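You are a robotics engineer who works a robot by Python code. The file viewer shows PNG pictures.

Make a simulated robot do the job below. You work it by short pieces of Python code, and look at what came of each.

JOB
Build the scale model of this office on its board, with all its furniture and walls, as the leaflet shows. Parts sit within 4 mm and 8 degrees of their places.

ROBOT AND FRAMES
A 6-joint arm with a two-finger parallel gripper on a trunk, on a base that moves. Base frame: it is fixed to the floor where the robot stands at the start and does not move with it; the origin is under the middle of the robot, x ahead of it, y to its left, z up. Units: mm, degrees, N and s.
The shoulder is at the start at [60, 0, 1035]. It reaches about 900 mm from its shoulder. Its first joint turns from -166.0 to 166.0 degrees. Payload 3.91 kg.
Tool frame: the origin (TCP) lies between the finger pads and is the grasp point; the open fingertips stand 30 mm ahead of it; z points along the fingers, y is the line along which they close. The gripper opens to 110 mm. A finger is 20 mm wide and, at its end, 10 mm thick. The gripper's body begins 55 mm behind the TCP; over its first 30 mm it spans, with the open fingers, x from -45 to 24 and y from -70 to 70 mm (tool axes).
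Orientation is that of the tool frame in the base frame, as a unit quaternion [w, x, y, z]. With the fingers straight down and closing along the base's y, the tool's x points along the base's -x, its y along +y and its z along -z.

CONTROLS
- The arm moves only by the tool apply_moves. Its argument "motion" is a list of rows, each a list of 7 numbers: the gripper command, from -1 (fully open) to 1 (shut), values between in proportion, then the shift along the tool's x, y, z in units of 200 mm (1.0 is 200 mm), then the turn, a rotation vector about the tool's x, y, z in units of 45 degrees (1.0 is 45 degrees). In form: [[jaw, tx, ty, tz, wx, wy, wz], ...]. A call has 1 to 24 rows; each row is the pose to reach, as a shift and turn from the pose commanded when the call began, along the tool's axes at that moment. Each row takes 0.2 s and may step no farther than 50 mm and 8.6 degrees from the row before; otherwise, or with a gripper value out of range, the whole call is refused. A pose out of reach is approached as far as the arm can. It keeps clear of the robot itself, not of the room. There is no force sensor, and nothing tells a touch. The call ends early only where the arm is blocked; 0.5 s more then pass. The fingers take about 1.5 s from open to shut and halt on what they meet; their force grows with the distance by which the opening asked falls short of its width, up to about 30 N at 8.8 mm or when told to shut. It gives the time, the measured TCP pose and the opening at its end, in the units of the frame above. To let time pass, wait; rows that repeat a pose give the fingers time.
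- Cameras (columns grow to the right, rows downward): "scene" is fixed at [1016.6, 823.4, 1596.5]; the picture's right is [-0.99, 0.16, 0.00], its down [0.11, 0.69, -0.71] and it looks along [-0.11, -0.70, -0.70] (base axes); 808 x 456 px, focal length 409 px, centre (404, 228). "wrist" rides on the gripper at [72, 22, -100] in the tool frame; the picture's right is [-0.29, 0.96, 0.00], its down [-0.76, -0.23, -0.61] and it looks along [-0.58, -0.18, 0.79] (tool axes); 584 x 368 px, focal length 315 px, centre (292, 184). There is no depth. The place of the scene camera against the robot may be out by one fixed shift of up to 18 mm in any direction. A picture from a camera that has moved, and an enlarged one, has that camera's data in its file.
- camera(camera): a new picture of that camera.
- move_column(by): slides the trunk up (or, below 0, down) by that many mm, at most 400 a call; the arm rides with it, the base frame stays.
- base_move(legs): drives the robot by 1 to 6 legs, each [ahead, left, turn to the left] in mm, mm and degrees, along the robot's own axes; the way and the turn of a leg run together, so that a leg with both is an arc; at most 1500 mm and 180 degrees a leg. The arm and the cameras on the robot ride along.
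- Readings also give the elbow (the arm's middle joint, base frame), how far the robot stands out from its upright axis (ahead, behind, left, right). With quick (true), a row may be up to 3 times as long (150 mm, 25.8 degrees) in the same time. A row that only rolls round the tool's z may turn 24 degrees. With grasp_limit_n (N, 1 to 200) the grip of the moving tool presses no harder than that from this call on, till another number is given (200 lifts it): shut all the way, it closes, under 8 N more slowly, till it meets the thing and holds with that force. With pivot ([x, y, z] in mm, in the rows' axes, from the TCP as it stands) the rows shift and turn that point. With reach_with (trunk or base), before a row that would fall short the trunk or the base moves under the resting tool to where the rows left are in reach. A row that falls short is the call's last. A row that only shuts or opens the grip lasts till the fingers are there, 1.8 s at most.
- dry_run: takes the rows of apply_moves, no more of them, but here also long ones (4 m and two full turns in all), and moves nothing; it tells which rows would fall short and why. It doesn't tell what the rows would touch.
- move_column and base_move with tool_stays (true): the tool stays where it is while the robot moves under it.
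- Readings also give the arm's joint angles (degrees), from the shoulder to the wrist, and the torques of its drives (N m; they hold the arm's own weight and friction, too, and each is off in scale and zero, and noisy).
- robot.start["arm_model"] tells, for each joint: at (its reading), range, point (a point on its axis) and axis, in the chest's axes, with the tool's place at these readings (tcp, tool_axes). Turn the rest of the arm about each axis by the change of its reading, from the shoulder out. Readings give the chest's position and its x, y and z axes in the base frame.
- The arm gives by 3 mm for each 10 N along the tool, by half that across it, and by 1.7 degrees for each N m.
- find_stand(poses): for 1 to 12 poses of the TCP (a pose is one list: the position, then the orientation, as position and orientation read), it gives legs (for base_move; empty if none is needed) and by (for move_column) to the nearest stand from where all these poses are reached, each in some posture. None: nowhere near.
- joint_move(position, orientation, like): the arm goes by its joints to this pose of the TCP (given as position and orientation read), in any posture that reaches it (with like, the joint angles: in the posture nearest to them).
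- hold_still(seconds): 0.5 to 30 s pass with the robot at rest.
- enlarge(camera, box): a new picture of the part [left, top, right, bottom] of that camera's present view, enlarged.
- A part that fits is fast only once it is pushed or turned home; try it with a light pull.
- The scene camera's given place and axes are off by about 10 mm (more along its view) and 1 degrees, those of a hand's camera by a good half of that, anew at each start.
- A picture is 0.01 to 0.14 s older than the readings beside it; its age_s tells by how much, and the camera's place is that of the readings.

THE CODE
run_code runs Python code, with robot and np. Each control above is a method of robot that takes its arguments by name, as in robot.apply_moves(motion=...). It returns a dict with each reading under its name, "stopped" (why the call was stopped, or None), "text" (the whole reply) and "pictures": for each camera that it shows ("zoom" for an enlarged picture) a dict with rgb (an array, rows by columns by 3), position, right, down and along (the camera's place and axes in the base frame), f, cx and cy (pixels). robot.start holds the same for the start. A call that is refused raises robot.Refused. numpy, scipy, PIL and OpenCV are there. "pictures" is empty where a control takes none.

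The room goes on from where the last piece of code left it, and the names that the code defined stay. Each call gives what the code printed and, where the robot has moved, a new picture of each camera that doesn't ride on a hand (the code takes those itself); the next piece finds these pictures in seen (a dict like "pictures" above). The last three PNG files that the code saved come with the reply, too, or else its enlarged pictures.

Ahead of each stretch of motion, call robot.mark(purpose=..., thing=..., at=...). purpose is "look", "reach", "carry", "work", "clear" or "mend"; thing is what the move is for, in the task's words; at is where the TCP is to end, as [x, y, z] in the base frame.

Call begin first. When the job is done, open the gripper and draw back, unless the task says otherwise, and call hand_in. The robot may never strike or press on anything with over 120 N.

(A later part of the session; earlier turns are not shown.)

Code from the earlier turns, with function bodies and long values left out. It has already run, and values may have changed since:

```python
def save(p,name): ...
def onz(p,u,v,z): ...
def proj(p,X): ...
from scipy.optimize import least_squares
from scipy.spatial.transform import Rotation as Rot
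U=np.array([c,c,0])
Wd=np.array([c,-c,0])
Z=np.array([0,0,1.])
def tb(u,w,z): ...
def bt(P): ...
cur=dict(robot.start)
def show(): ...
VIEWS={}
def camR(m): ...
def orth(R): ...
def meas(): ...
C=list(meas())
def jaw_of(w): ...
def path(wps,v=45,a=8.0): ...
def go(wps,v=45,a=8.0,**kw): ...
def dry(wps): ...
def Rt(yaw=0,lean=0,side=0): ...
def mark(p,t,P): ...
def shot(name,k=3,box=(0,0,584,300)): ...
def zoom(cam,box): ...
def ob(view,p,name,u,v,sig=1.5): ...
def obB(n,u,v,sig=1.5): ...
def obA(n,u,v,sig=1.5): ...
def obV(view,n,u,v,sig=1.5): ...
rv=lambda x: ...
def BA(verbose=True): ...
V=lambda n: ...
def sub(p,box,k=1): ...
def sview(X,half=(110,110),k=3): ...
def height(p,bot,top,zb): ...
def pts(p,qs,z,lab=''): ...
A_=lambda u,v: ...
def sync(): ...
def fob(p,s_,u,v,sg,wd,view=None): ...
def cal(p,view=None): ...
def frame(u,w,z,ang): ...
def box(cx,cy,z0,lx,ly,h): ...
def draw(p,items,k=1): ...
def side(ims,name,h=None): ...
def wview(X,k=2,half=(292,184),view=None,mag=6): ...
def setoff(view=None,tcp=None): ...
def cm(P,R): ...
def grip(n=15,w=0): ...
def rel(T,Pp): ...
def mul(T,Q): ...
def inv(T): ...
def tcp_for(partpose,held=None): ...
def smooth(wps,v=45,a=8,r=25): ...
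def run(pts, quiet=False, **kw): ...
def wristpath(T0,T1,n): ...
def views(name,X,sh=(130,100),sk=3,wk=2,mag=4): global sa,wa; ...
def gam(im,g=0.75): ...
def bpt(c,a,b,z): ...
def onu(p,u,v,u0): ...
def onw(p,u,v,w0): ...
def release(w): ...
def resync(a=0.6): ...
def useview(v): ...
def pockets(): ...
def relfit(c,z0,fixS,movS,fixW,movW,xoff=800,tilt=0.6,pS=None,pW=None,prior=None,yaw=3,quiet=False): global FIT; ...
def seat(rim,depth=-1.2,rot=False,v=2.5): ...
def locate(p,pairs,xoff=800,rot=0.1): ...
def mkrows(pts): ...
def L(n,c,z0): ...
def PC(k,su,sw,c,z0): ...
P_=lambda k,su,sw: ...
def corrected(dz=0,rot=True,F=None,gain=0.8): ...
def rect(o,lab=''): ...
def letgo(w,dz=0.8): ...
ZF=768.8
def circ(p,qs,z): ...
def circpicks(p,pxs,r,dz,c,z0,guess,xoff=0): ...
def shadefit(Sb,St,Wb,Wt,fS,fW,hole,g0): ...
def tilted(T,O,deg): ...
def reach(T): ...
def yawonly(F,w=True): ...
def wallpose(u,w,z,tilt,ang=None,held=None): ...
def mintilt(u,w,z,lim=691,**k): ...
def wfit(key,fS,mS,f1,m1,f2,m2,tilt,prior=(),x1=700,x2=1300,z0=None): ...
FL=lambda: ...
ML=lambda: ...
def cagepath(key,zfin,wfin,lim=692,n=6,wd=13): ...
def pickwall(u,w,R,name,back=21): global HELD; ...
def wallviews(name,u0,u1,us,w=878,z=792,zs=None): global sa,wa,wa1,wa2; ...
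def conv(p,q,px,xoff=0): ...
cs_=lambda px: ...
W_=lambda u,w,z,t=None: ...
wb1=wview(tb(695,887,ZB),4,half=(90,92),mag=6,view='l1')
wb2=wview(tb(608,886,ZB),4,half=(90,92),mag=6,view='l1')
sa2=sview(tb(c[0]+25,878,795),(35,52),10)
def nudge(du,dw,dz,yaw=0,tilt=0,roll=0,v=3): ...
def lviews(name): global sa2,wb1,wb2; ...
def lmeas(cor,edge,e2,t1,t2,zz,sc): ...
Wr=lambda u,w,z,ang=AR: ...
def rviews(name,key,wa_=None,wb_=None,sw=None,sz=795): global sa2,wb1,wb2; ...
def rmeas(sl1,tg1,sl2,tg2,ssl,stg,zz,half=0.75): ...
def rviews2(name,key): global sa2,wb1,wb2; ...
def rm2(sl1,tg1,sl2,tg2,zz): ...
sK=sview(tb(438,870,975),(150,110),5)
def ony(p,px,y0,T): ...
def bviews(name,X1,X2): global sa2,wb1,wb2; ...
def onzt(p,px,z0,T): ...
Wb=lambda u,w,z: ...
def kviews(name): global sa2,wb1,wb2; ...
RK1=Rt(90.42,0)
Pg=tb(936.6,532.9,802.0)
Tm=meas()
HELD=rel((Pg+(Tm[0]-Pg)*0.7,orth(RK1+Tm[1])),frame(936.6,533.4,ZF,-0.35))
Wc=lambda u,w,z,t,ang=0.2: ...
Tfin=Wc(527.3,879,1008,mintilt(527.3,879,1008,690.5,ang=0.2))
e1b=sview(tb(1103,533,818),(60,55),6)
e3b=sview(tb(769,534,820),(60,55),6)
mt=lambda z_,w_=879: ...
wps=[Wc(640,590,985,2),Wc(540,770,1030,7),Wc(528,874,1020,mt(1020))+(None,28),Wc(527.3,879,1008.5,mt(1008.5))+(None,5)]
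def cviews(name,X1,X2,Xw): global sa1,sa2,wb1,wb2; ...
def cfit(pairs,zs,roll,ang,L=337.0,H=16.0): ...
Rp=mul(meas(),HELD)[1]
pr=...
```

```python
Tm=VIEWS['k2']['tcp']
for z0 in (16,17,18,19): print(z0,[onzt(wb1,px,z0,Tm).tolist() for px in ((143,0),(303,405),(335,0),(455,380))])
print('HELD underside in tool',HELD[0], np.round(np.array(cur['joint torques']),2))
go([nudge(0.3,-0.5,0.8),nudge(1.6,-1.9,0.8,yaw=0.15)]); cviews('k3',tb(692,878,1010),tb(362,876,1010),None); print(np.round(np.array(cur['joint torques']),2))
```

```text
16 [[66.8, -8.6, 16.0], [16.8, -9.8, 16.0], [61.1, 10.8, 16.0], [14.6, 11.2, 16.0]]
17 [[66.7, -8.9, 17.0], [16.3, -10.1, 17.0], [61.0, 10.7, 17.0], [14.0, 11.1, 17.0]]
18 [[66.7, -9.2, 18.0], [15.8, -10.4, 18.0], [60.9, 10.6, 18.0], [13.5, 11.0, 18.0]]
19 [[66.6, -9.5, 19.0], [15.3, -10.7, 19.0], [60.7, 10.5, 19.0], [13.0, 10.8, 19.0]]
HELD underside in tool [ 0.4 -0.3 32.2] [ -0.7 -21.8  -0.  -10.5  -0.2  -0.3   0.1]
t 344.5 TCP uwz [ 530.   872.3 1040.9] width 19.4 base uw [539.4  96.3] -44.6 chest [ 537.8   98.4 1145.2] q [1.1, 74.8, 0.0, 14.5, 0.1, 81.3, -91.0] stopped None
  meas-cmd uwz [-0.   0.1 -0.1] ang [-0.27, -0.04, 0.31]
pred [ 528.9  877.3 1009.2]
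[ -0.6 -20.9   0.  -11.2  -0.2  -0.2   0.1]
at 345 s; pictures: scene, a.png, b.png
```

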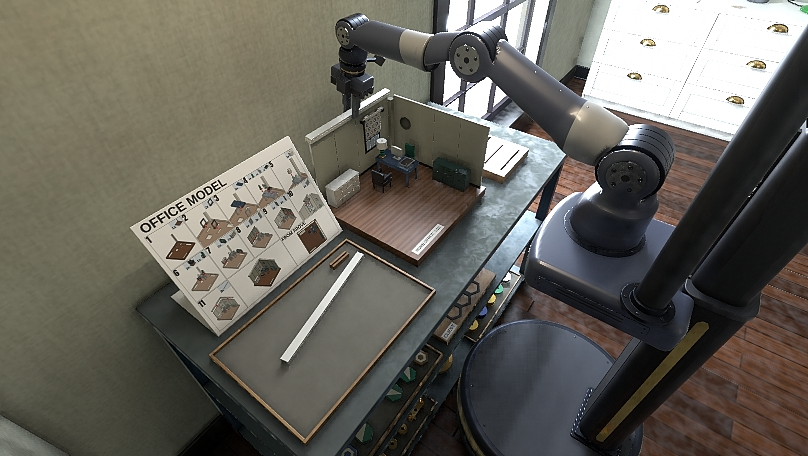

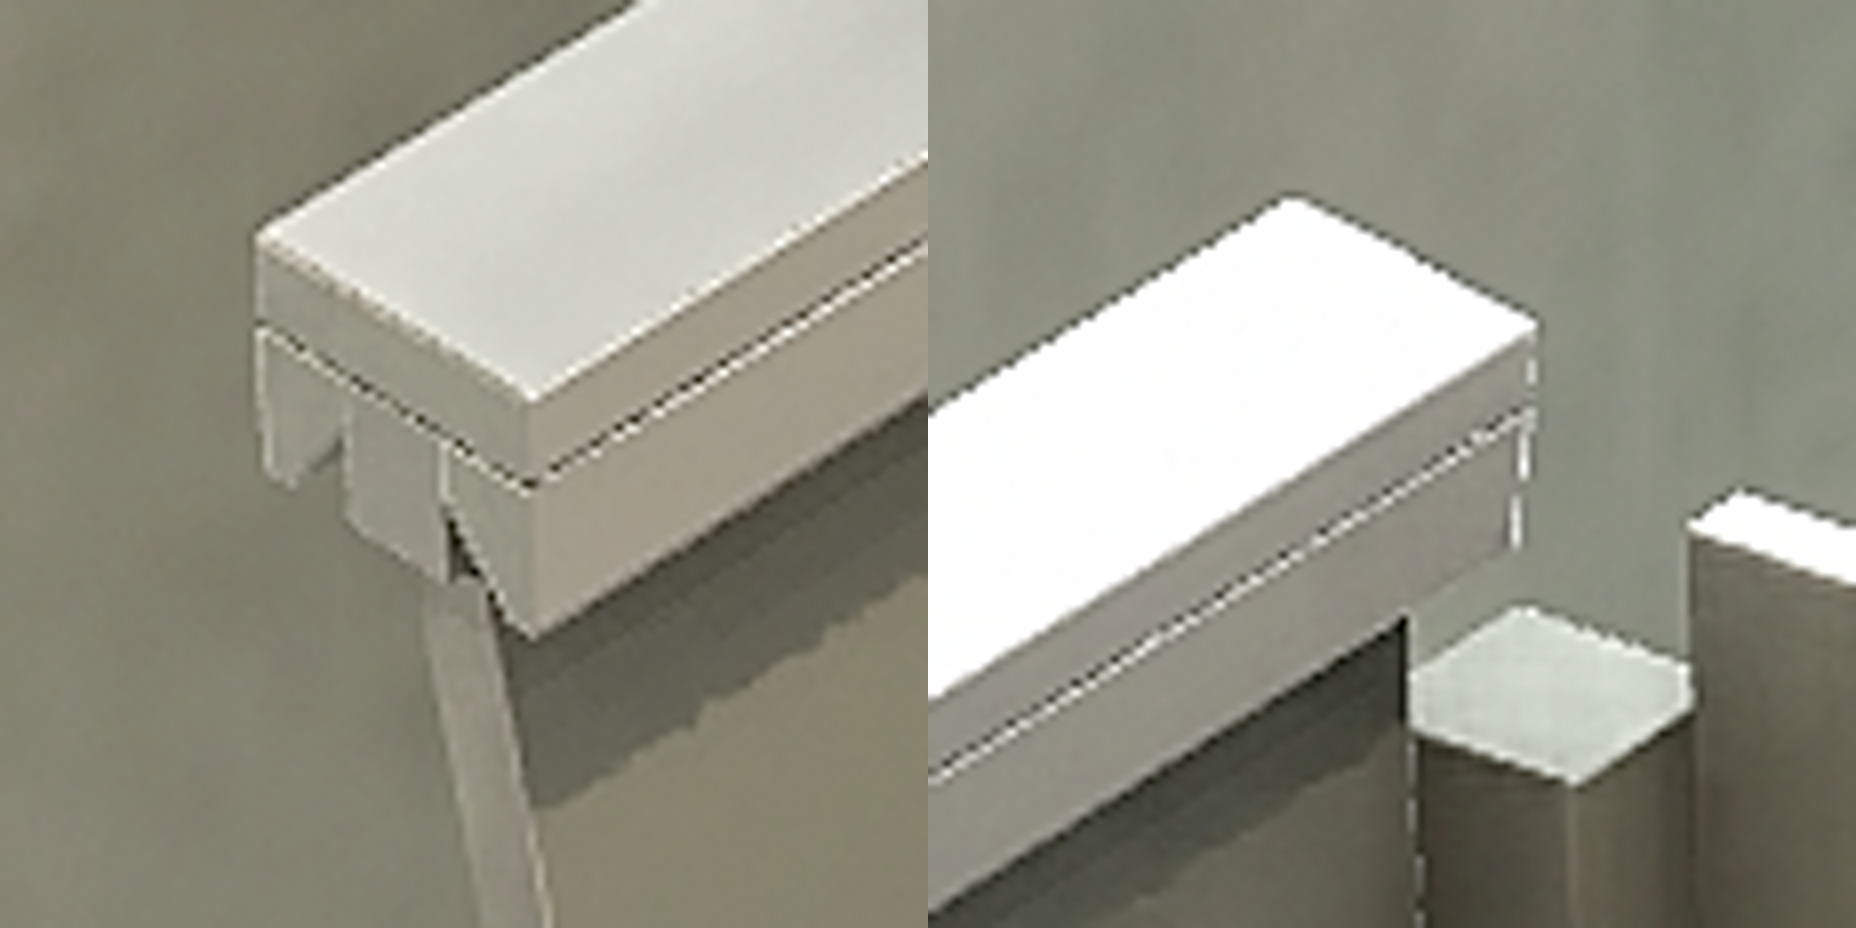

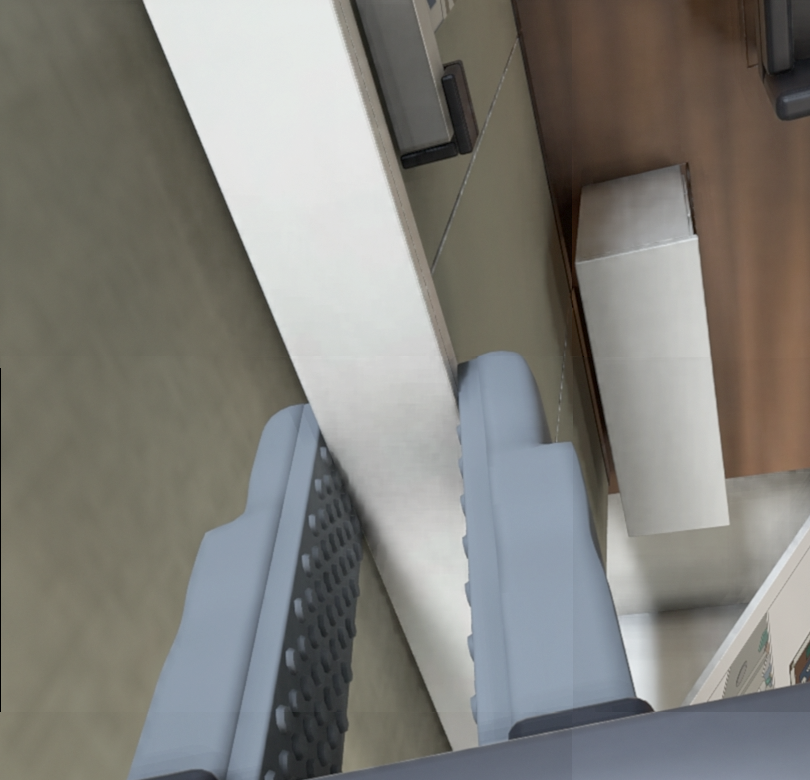

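```python
t0=np.array(cur['joint torques'])
go([nudge(0,0,-6,tilt=-0.3,v=2)]); cviews('k4',tb(692,878,1010),tb(362,876,1010),None); print(np.round(np.array(cur['joint torques'])-t0,2))
```

```text
t 345.3 TCP uwz [ 531.1  872.1 1036.4] width 19.4 base uw [539.4  96.3] -44.6 chest [ 537.7   98.4 1145.2] q [0.9, 75.6, 0.0, 13.8, -0.2, 81.6, -90.5] stopped None
  meas-cmd uwz [1.4 0.5 0.1] ang [-0.19, -0.28, 0.1]
pred [ 530.2  877.7 1003.4]
[ 0.  -0.4  0.1  0.8  0.  -0.1  0. ]
at 345 s; pictures: scene, a.png, b.png
```

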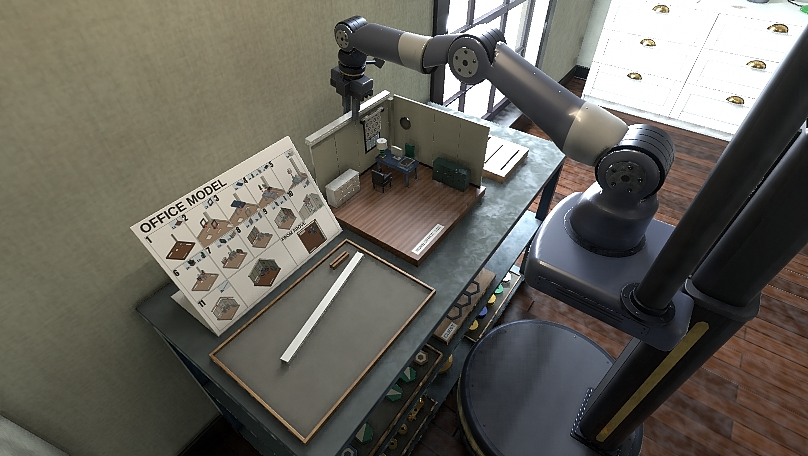

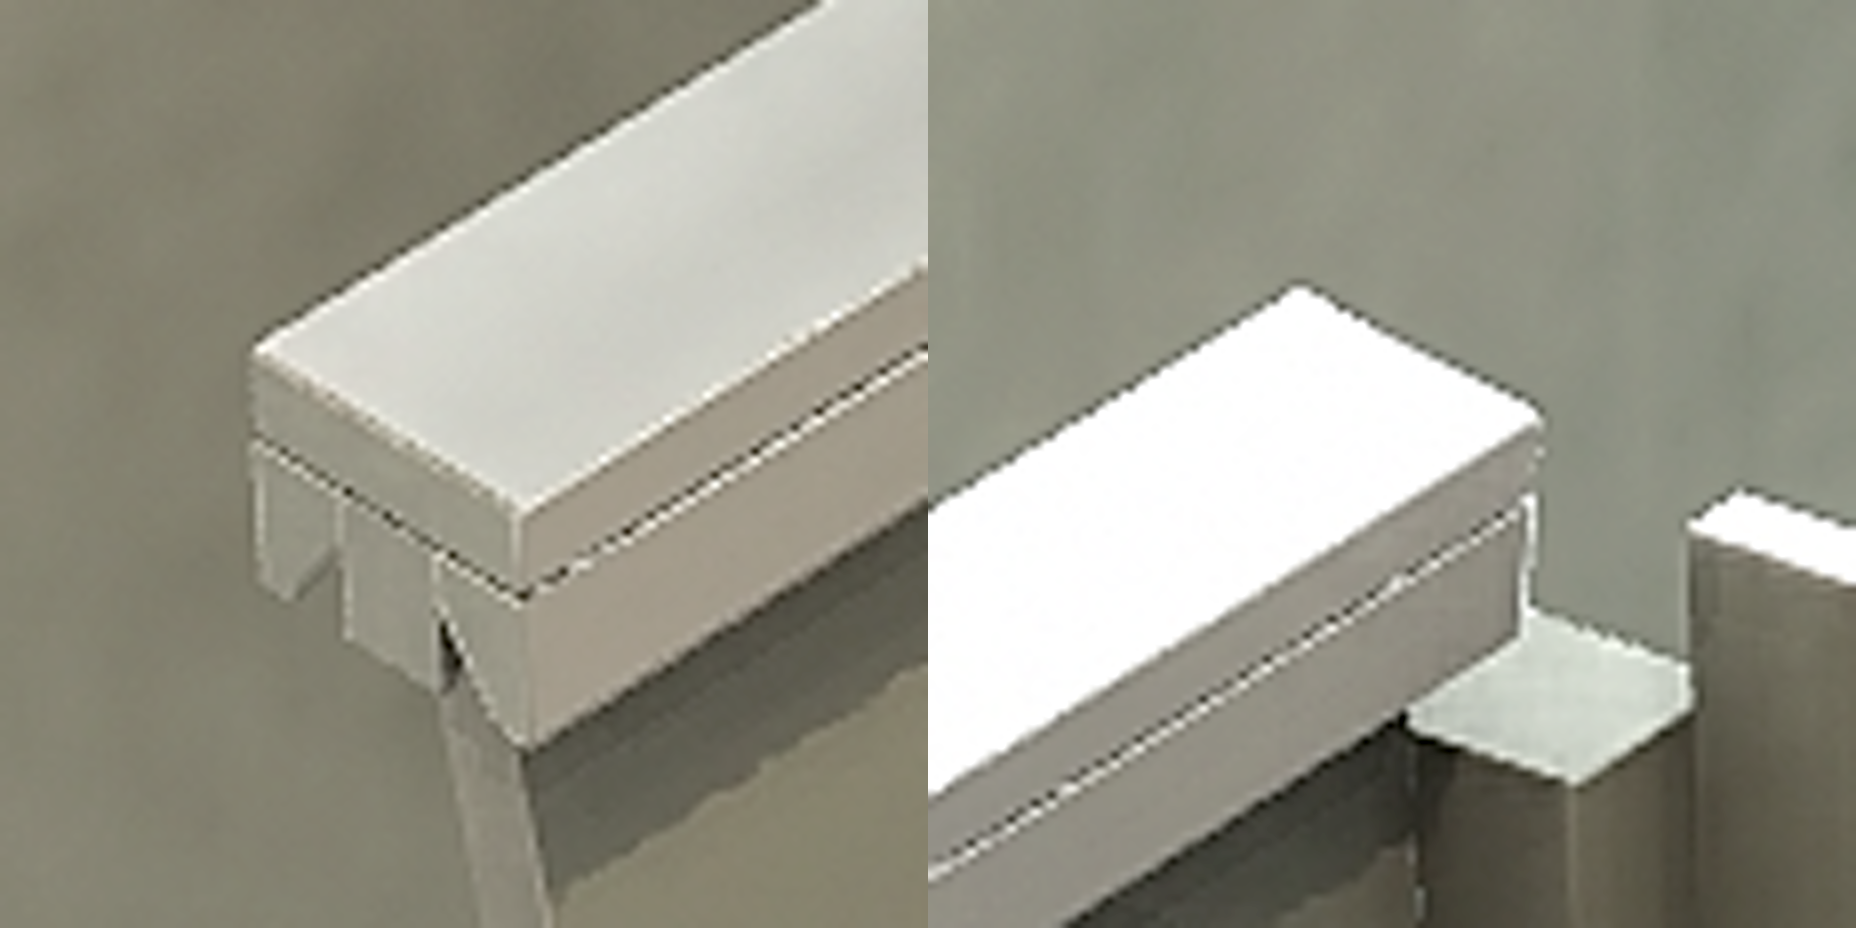

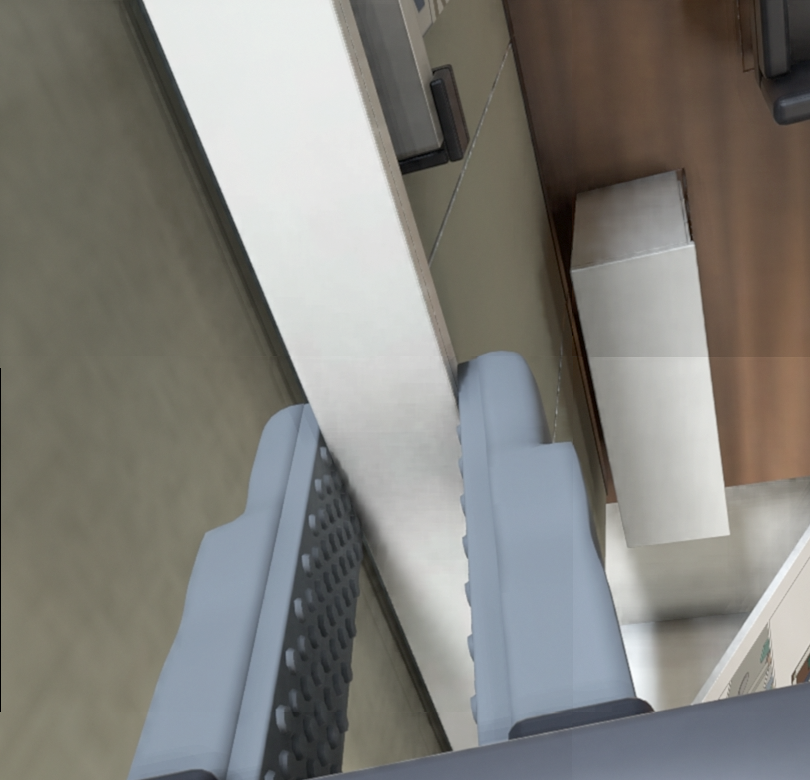

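```python
pr=[(sa1,(1,-1,1),(252,350)),(sa1,(1,1,1),(522,513)),(sa1,(1,1,0),(528,752)),(sa1,(1,-1,0),(258,585)),(sa2,(-1,-1,1),(1298-928,283)),(sa2,(-1,1,1),(1546-928,418)),(sa2,(-1,1,0),(1526-928,640))]
cfit(pr,(997,998,999,1000,1001,1002),-9,0.2)
pts(wb1,[(463,158),(405,172),(450,64)],980.7,'bracket: outer front, outer near wall, inner front')
print('wall end edges',[bt(onu(sa1,x,y,693.45)).round(1) for x,y in ((440,700),(520,760),(484,928),(553,928))])
wz=wview(tb(498,868,981),2,mag=6,view='k4'); save(dict(rgb=gam(wz['rgb'],0.7)),'a.png')
```

```text
z 997 u,w,dyaw,pitch,roll,dL,dH [524.38, 883.03, 0.43, 0.55, -9.57, 1.08, 0.21] rms 0.99
z 998 u,w,dyaw,pitch,roll,dL,dH [525.65, 881.77, 0.36, 0.49, -9.55, 0.96, 0.17] rms 0.93
z 999 u,w,dyaw,pitch,roll,dL,dH [526.92, 880.5, 0.29, 0.44, -9.54, 0.84, 0.13] rms 0.87
z 1000 u,w,dyaw,pitch,roll,dL,dH [528.2, 879.24, 0.23, 0.38, -9.53, 0.72, 0.1] rms 0.81
z 1001 u,w,dyaw,pitch,roll,dL,dH [529.47, 877.98, 0.16, 0.32, -9.51, 0.6, 0.06] rms 0.77
z 1002 u,w,dyaw,pitch,roll,dL,dH [530.74, 876.71, 0.1, 0.26, -9.5, 0.48, 0.02] rms 0.73
bracket: outer front, outer near wall, inner front [[498.6, 862.5, 980.7], [498.4, 871.9, 980.7], [485.5, 860.9, 980.7]]
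wall end edges [array([693.4, 882.1, 994.5]), array([693.5, 876.4, 992.8]), array([693.5, 882.1, 979.8]), array([693.5, 876.3, 982. ])]
at 345 s; pictures: a.png
```

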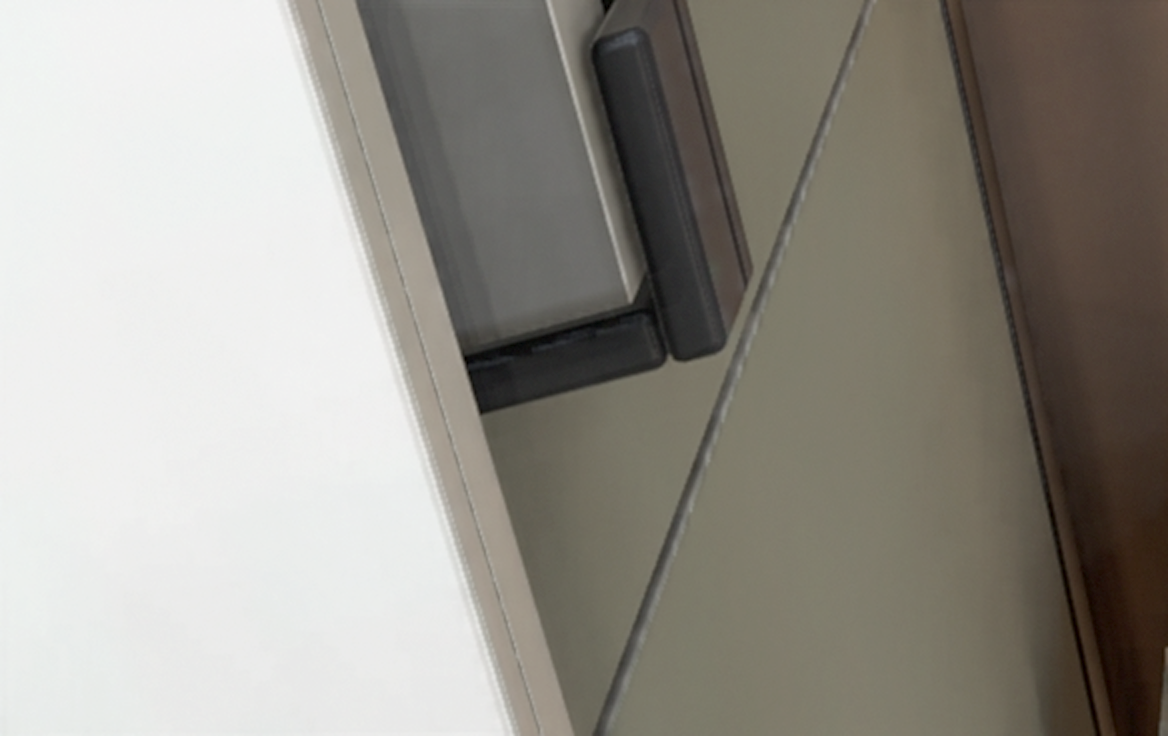

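```python
mark('work','cornice (back walls)',C[0]-Z*7)
T=nudge(-0.5,0.9,-6.8,yaw=-0.15,tilt=-0.15,v=2.3); print(reach(T[:2]))
go([T]); cviews('k5',tb(692,878,1003),tb(362,876,1003),None); print(np.round(np.array(cur['joint torques'])-t0,2))
```

```text
689.3364860462837
t 346.3 TCP uwz [ 528.8  873.1 1029.3] width 19.4 base uw [539.4  96.3] -44.6 chest [ 537.7   98.4 1145.3] q [1.1, 76.5, 0.0, 12.9, -0.1, 81.9, -90.6] stopped None
  meas-cmd uwz [-0.2  0.1  1.3] ang [-0.04, -0.11, -0.17]
pred [528.1 878.1 997.8]
[-0.4 -0.  -0.1  1.7  0.3 -0.1  0. ]
at 346 s; pictures: scene, a.png, b.png
```

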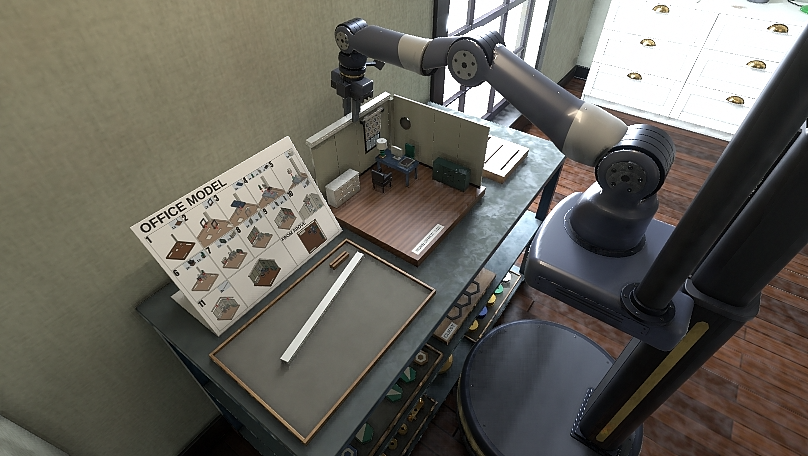

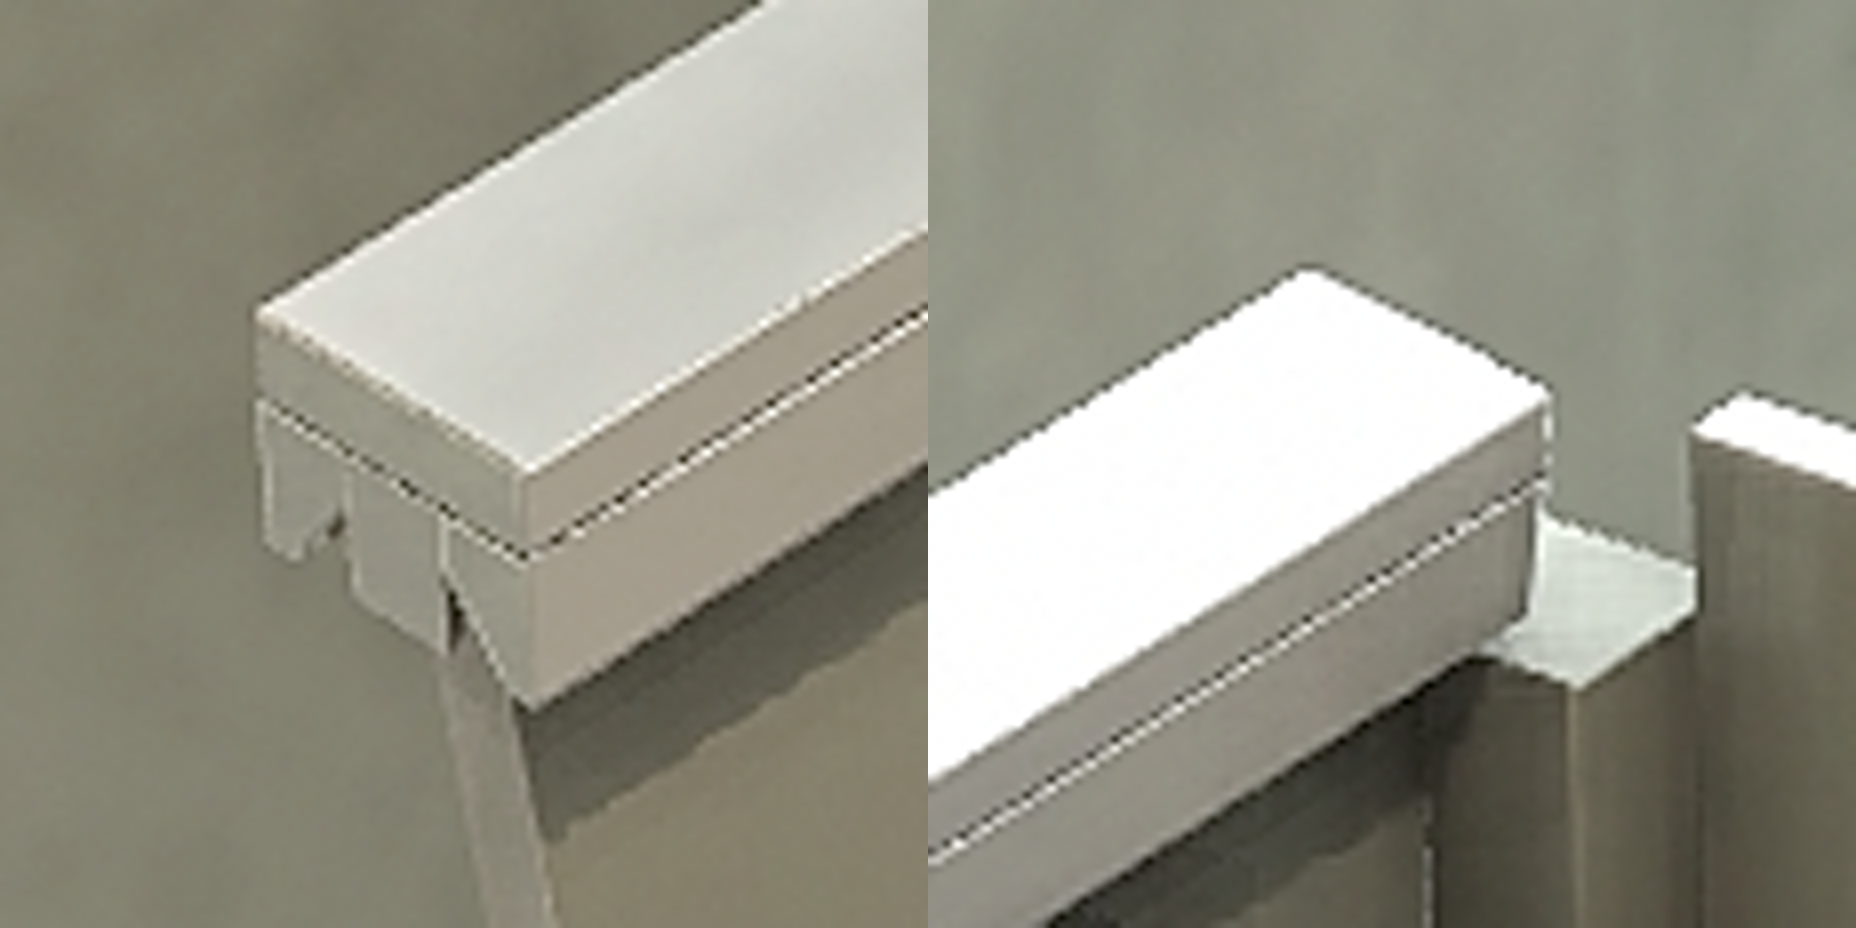

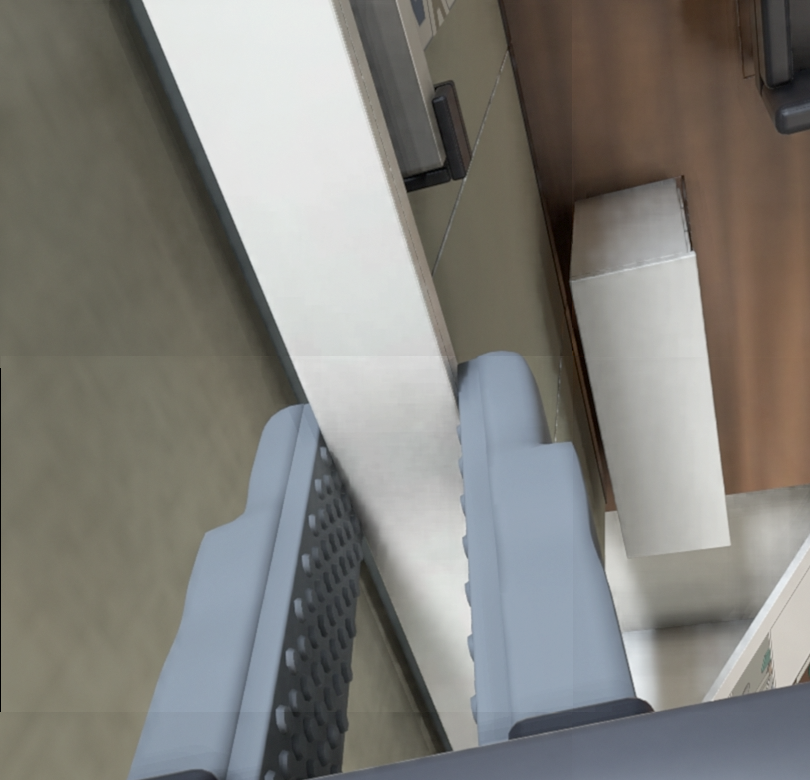

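```python
pr=[(sa1,(1,-1,1),(255,313)),(sa1,(1,1,1),(527,474)),(sa1,(1,1,0),(533,712)),(sa1,(1,-1,0),(264,548)),(sa2,(-1,-1,1),(1308-928,265)),(sa2,(-1,1,1),(1552-928,398)),(sa2,(-1,1,0),(1530-928,620))]
cfit(pr,(994,995,996),-9,0.2)
P1=C[0]+Z*36+tb(4,-8,0)
mark('clear','cornice (back walls)',P1)
release(36); cviews('k6',tb(692,878,1003),tb(362,876,1003),None)
```

```text
z 994 u,w,dyaw,pitch,roll,dL,dH [526.65, 880.25, 0.21, 0.28, -9.38, 0.66, 0.16] rms 0.69
z 995 u,w,dyaw,pitch,roll,dL,dH [527.91, 878.99, 0.14, 0.23, -9.37, 0.54, 0.12] rms 0.64
z 996 u,w,dyaw,pitch,roll,dL,dH [529.17, 877.74, 0.08, 0.17, -9.36, 0.43, 0.08] rms 0.61
width 36.6
pred [528.5 878.6 995.8]
at 347 s; pictures: scene, a.png, b.png
```

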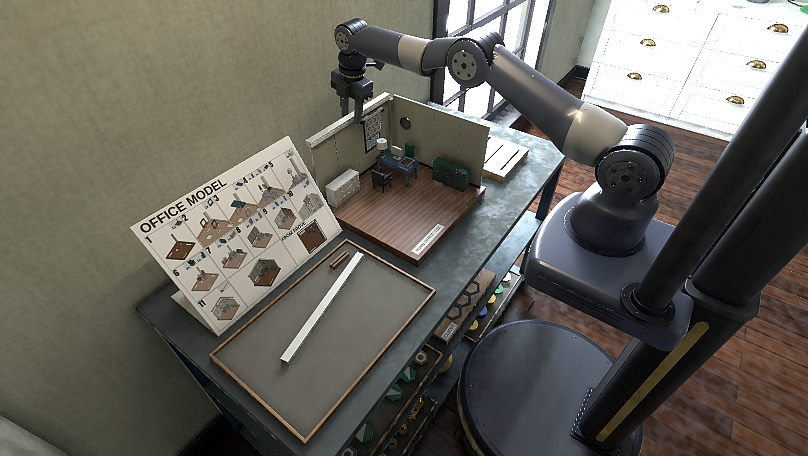

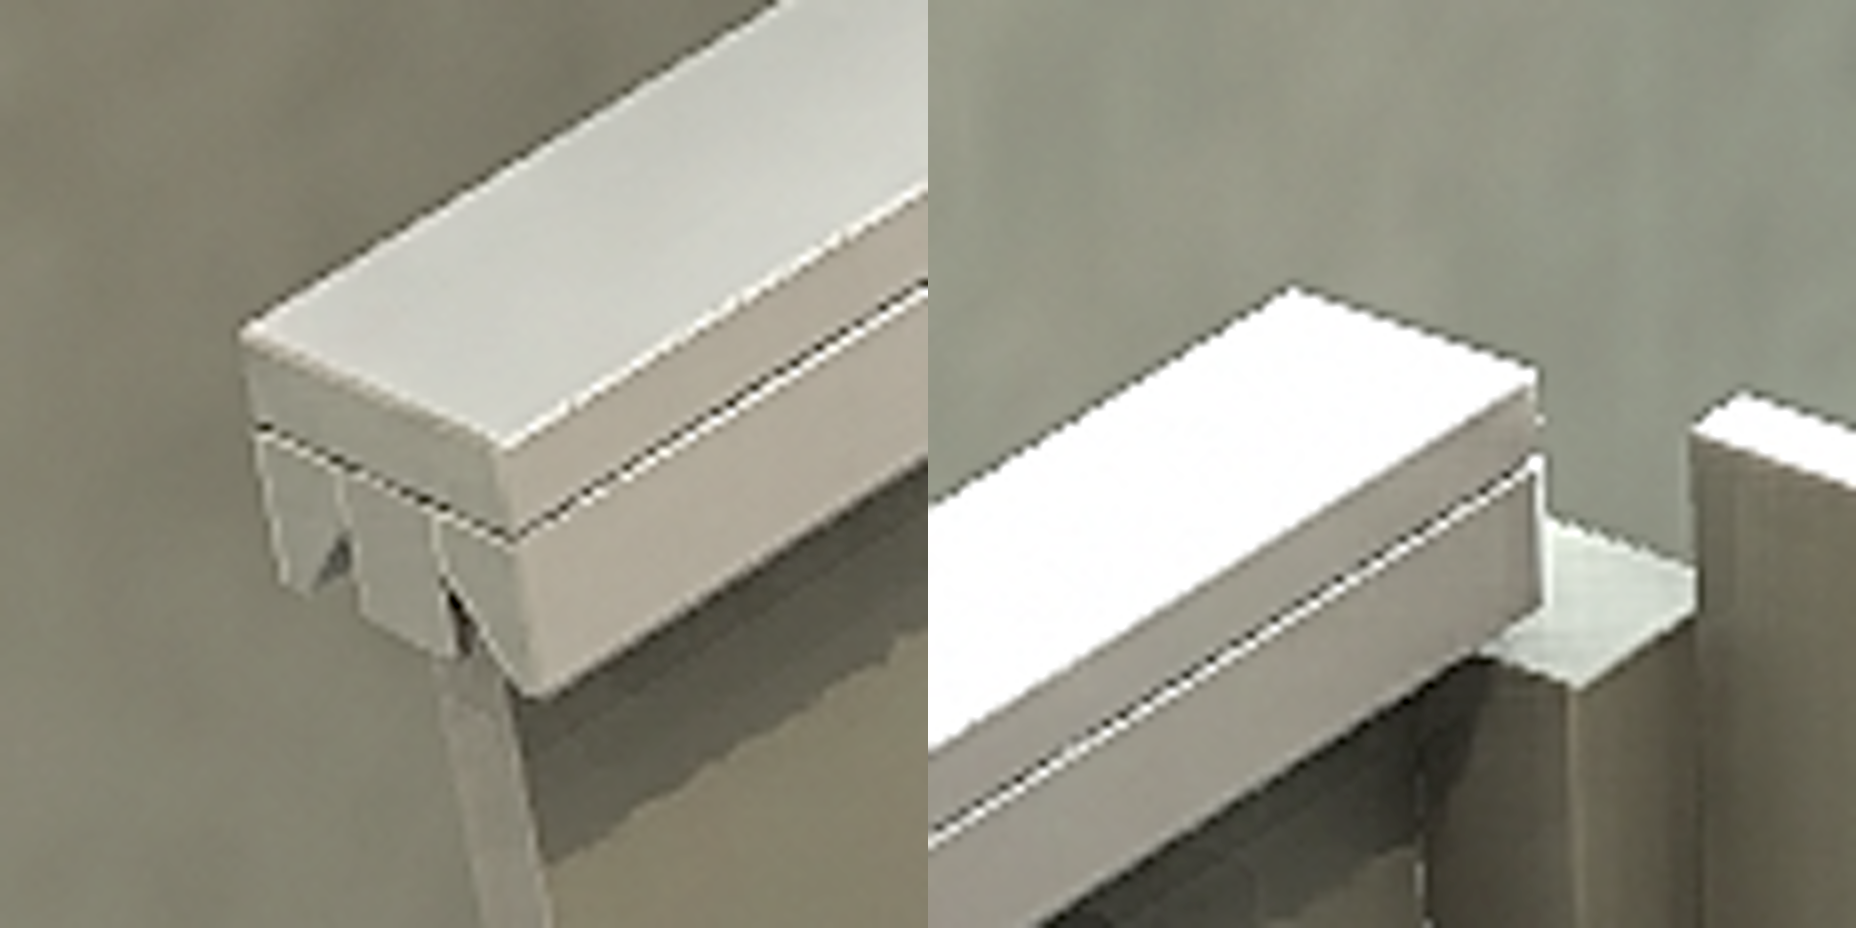

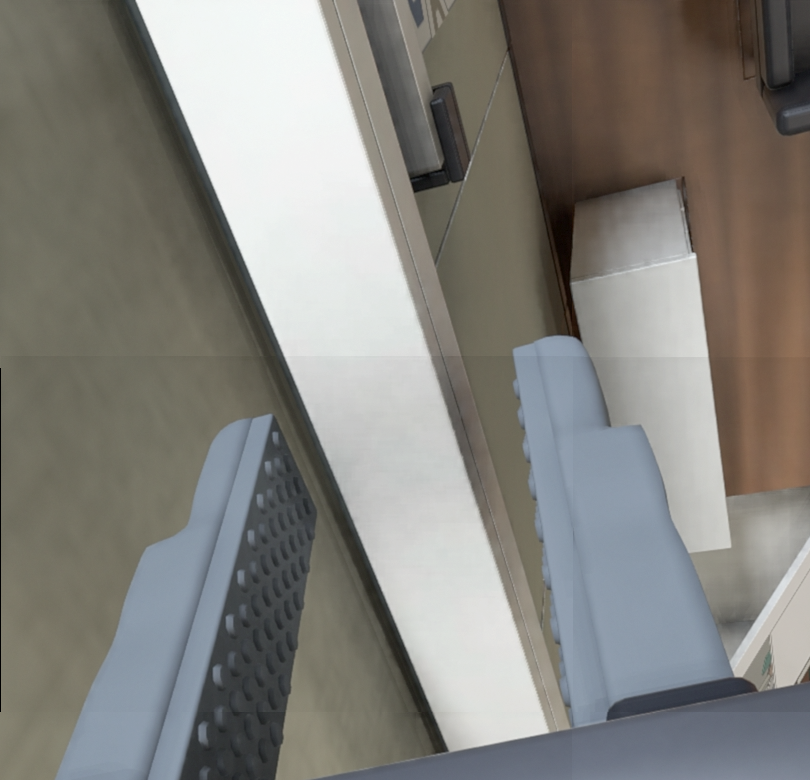

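```python
pr=[(sa1,(1,-1,1),(240,332)),(sa1,(1,1,1),(503,448)),(sa1,(1,1,0),(535,700)),(sa1,(1,-1,0),(278,583)),(sa2,(-1,-1,1),(1293-928,286)),(sa2,(-1,1,1),(1538-928,373)),(sa2,(-1,1,0),(1550-928,603))]
cfit(pr,(993.5,994,995),0,0.2)
resync(); P1=C[0]+Z*34+tb(4,-8,0); print(reach((P1,C[1])))
go([(P1,C[1],36,12)],quiet=True)
RK2=Rt(101.48,0); Ph=tb(934.2,630.0,832)
mark('reach','cornice (right walls)',Ph)
go(smooth([(tb(640,760,1050),Rt(93,0,0),38),(Ph+Z*40+tb(-12,6,0),RK2,40),(Ph,RK2,40,14)],r=35),v=42)
m=shot('k7',k=3,box=(0,0,584,300)); save(m,'a.png')
E3=sview(tb(349,532,1002),(40,40),8); E2=sview(tb(352,865,1004),(60,40),8); side([E3['rgb'],E2['rgb']],'b.png')
```

```text
z 993.5 u,w,dyaw,pitch,roll,dL,dH [526.29, 879.54, 0.37, 0.35, -0.51, 0.79, -0.13] rms 0.94
z 994 u,w,dyaw,pitch,roll,dL,dH [526.92, 878.92, 0.34, 0.32, -0.5, 0.72, -0.15] rms 0.92
z 995 u,w,dyaw,pitch,roll,dL,dH [528.19, 877.66, 0.26, 0.26, -0.49, 0.59, -0.18] rms 0.88
687.0785102618418
t 351.9 TCP uwz [932.7 627.8 832.4] width 40.0 base uw [539.4  96.3] -44.6 chest [ 540.7   98.1 1146.3] q [-39.6, 78.0, 0.0, 46.0, 0.0, 56.0, -61.6] stopped None
  meas-cmd uwz [-1.4 -2.7 -0.1] ang [0.05, -0.02, 0.02]
at 352 s; pictures: scene, a.png, b.png
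```

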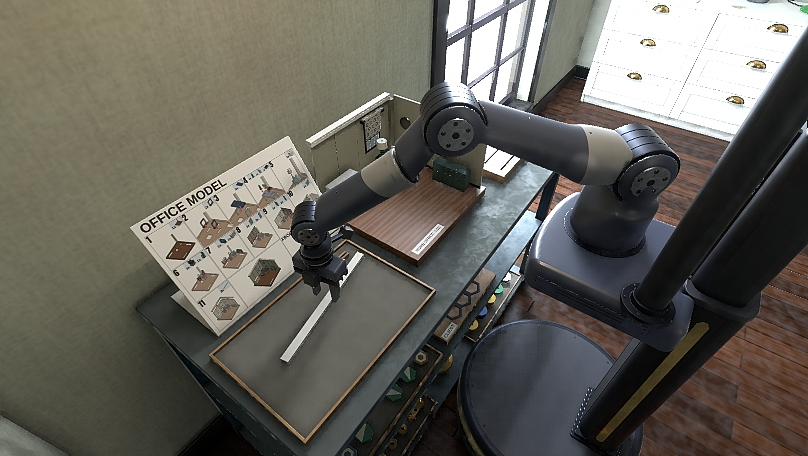

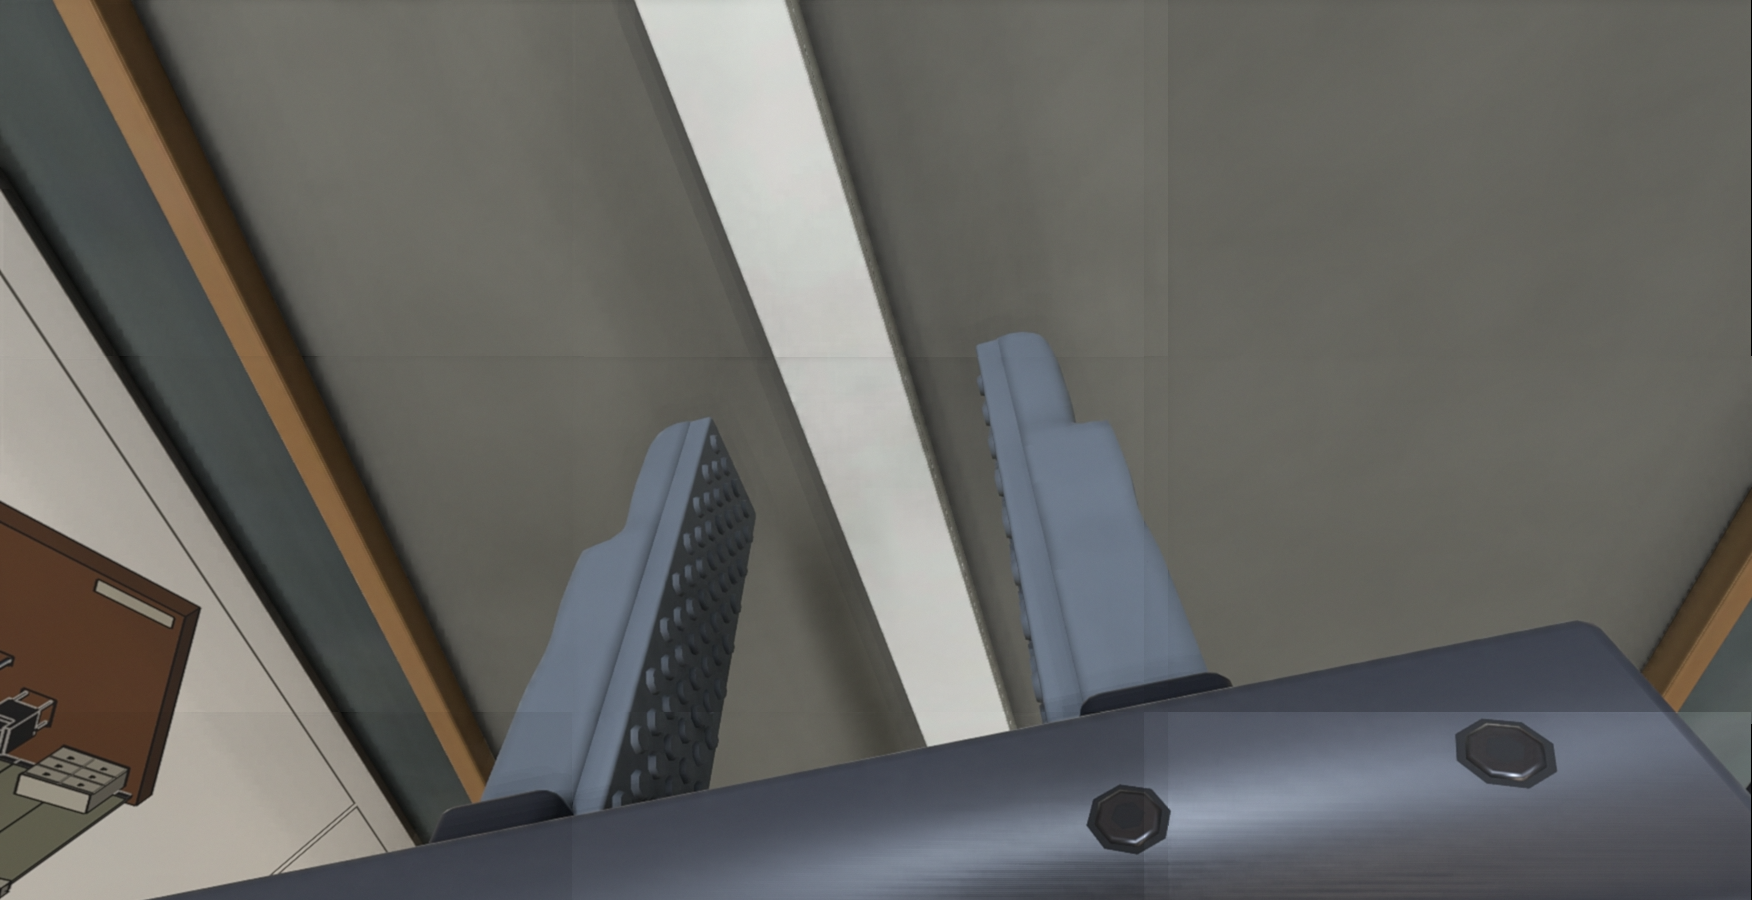

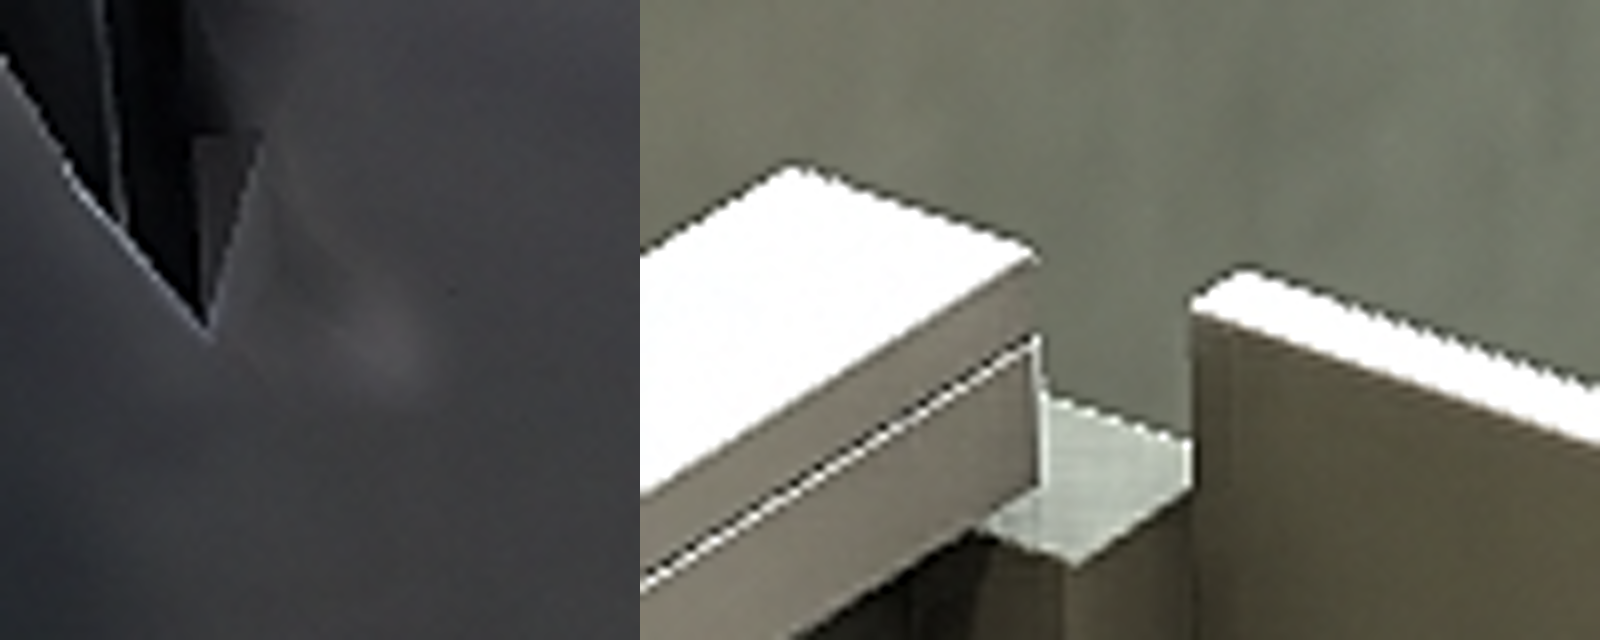

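```python
mc=cal(m)
o=pts(mc,[(635,0),(785,0),(927,747),(1008,732)],783.2,'cornice edges')
a0=(o[0]+o[1])/2; a1=(o[2]+o[3])/2; print('angle',np.degrees(np.arctan2(*(a1-a0)[[1,0]])),'w at 934.1',np.interp(934.1,[a0[0],a1[0]],[a0[1],a1[1]]))
wc_=np.interp(934.1,[a0[0],a1[0]],[a0[1],a1[1]]); assert abs(wc_-630.5)<1.5
resync(0.3)
Pg=tb(934.1,wc_,801.0); mark('reach','cornice (right walls)',Pg)
go([(Pg+Z*9,RK2,32,11),(Pg,RK2,32,4.5)])
grip(25); Tm=meas()
HELD=rel((Pg+(Tm[0]-Pg)*0.8,orth(RK2+Tm[1])),frame(934.1,wc_,767.1,-11.48))
print(bt(mul(Tm,HELD)[0]),HELD[0])
Wq=lambda u,w,z,ang=90.42: tcp_for(frame(u,w,z,ang))
Tfin=Wq(348,696.8,1009)
mark('carry','cornice (right walls)',Tfin[0])
# clearance of the swinging ends from the leaflet and the walls
mid=[(900,600,850,-8),(640,600,1000,35),(450,660,1040,78),(352,694,1024,90.42)]
for p0,p1 in zip([(934,630,800,-11.5)]+mid[:-1],mid):
    for s_ in (0.33,0.66,1):
        x=np.array(p0)*(1-s_)+np.array(p1)*s_; d=168.5*np.array([np.cos(np.radians(x[3])),np.sin(np.radians(x[3]))]); print((x[:2]+d).round(),(x[:2]-d).round(),x[2].round())
```

```text
cornice edges [[873.1, 652.3, 783.2], [874.8, 632.0, 783.2], [1029.1, 620.9, 783.2], [1025.5, 602.0, 783.2]]
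angle -11.305327996784277 w at 934.1 630.0978557210765
t 353.3 TCP uwz [935.4 631.2 801.4] width 32.5 base uw [539.4  96.3] -44.6 chest [ 540.7   98.1 1146.3] q [-39.7, 82.5, 0.0, 42.3, 0.0, 55.3, -61.5] stopped None
  meas-cmd uwz [ 0.7  0.3 -0.2] ang [0.1, -0.16, -0.04]
width 19.3 None
[934.4 630.3 767.1] [ 1.1  1.  33.8]
[1089.  590.] [757. 650.] 816.0
[1078.  583.] [745. 637.] 833.0
[1067.  577.] [733. 623.] 850.0
[982. 618.] [647. 582.] 899.0
[886. 659.] [570. 541.] 949.0
[778. 697.] [502. 503.] 1000
[687. 747.] [467. 492.] 1013.0
[590. 790.] [439. 489.] 1026.0
[485. 825.] [415. 495.] 1040
[441. 838.] [394. 504.] 1035.0
[396. 851.] [374. 514.] 1029.0
[351. 862.] [353. 526.] 1024.0
at 354 s; pictures: scene
```

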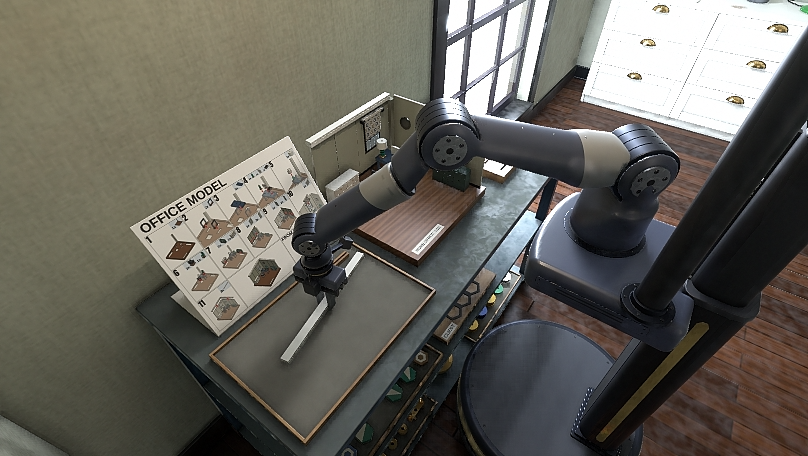

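```python
HELD=(np.array([HELD[0][0],0.2,HELD[0][2]]),HELD[1])
wps=[(C[0]+Z*8,C[1],None,4),(C[0]+Z*40,C[1],None,16)]+[Wq(*x) for x in mid[:3]]+[Wq(*mid[3])+(None,28)]
go(wps[:1]+smooth(wps,r=25)[1:]+[Wq(348,696.8,1013)+(None,7),Wq(348,696.8,1009)+(None,4)],v=38)
cviews('k8',tb(349,532,1010),tb(348,863,1010),None)
```

```text
t 361.3 TCP uwz [ 347.9  700.5 1042.9] width 19.3 base uw [539.4  96.3] -44.6 chest [ 539.    98.4 1145. ] q [19.7, 52.2, 0.0, 58.0, 0.0, 69.8, -19.3] stopped None
  meas-cmd uwz [0.1 3.1 0.1] ang [-0.07, -0.04, 0.33]
pred [ 348.1  700.  1009.1]
at 361 s; pictures: scene, a.png, b.png
```

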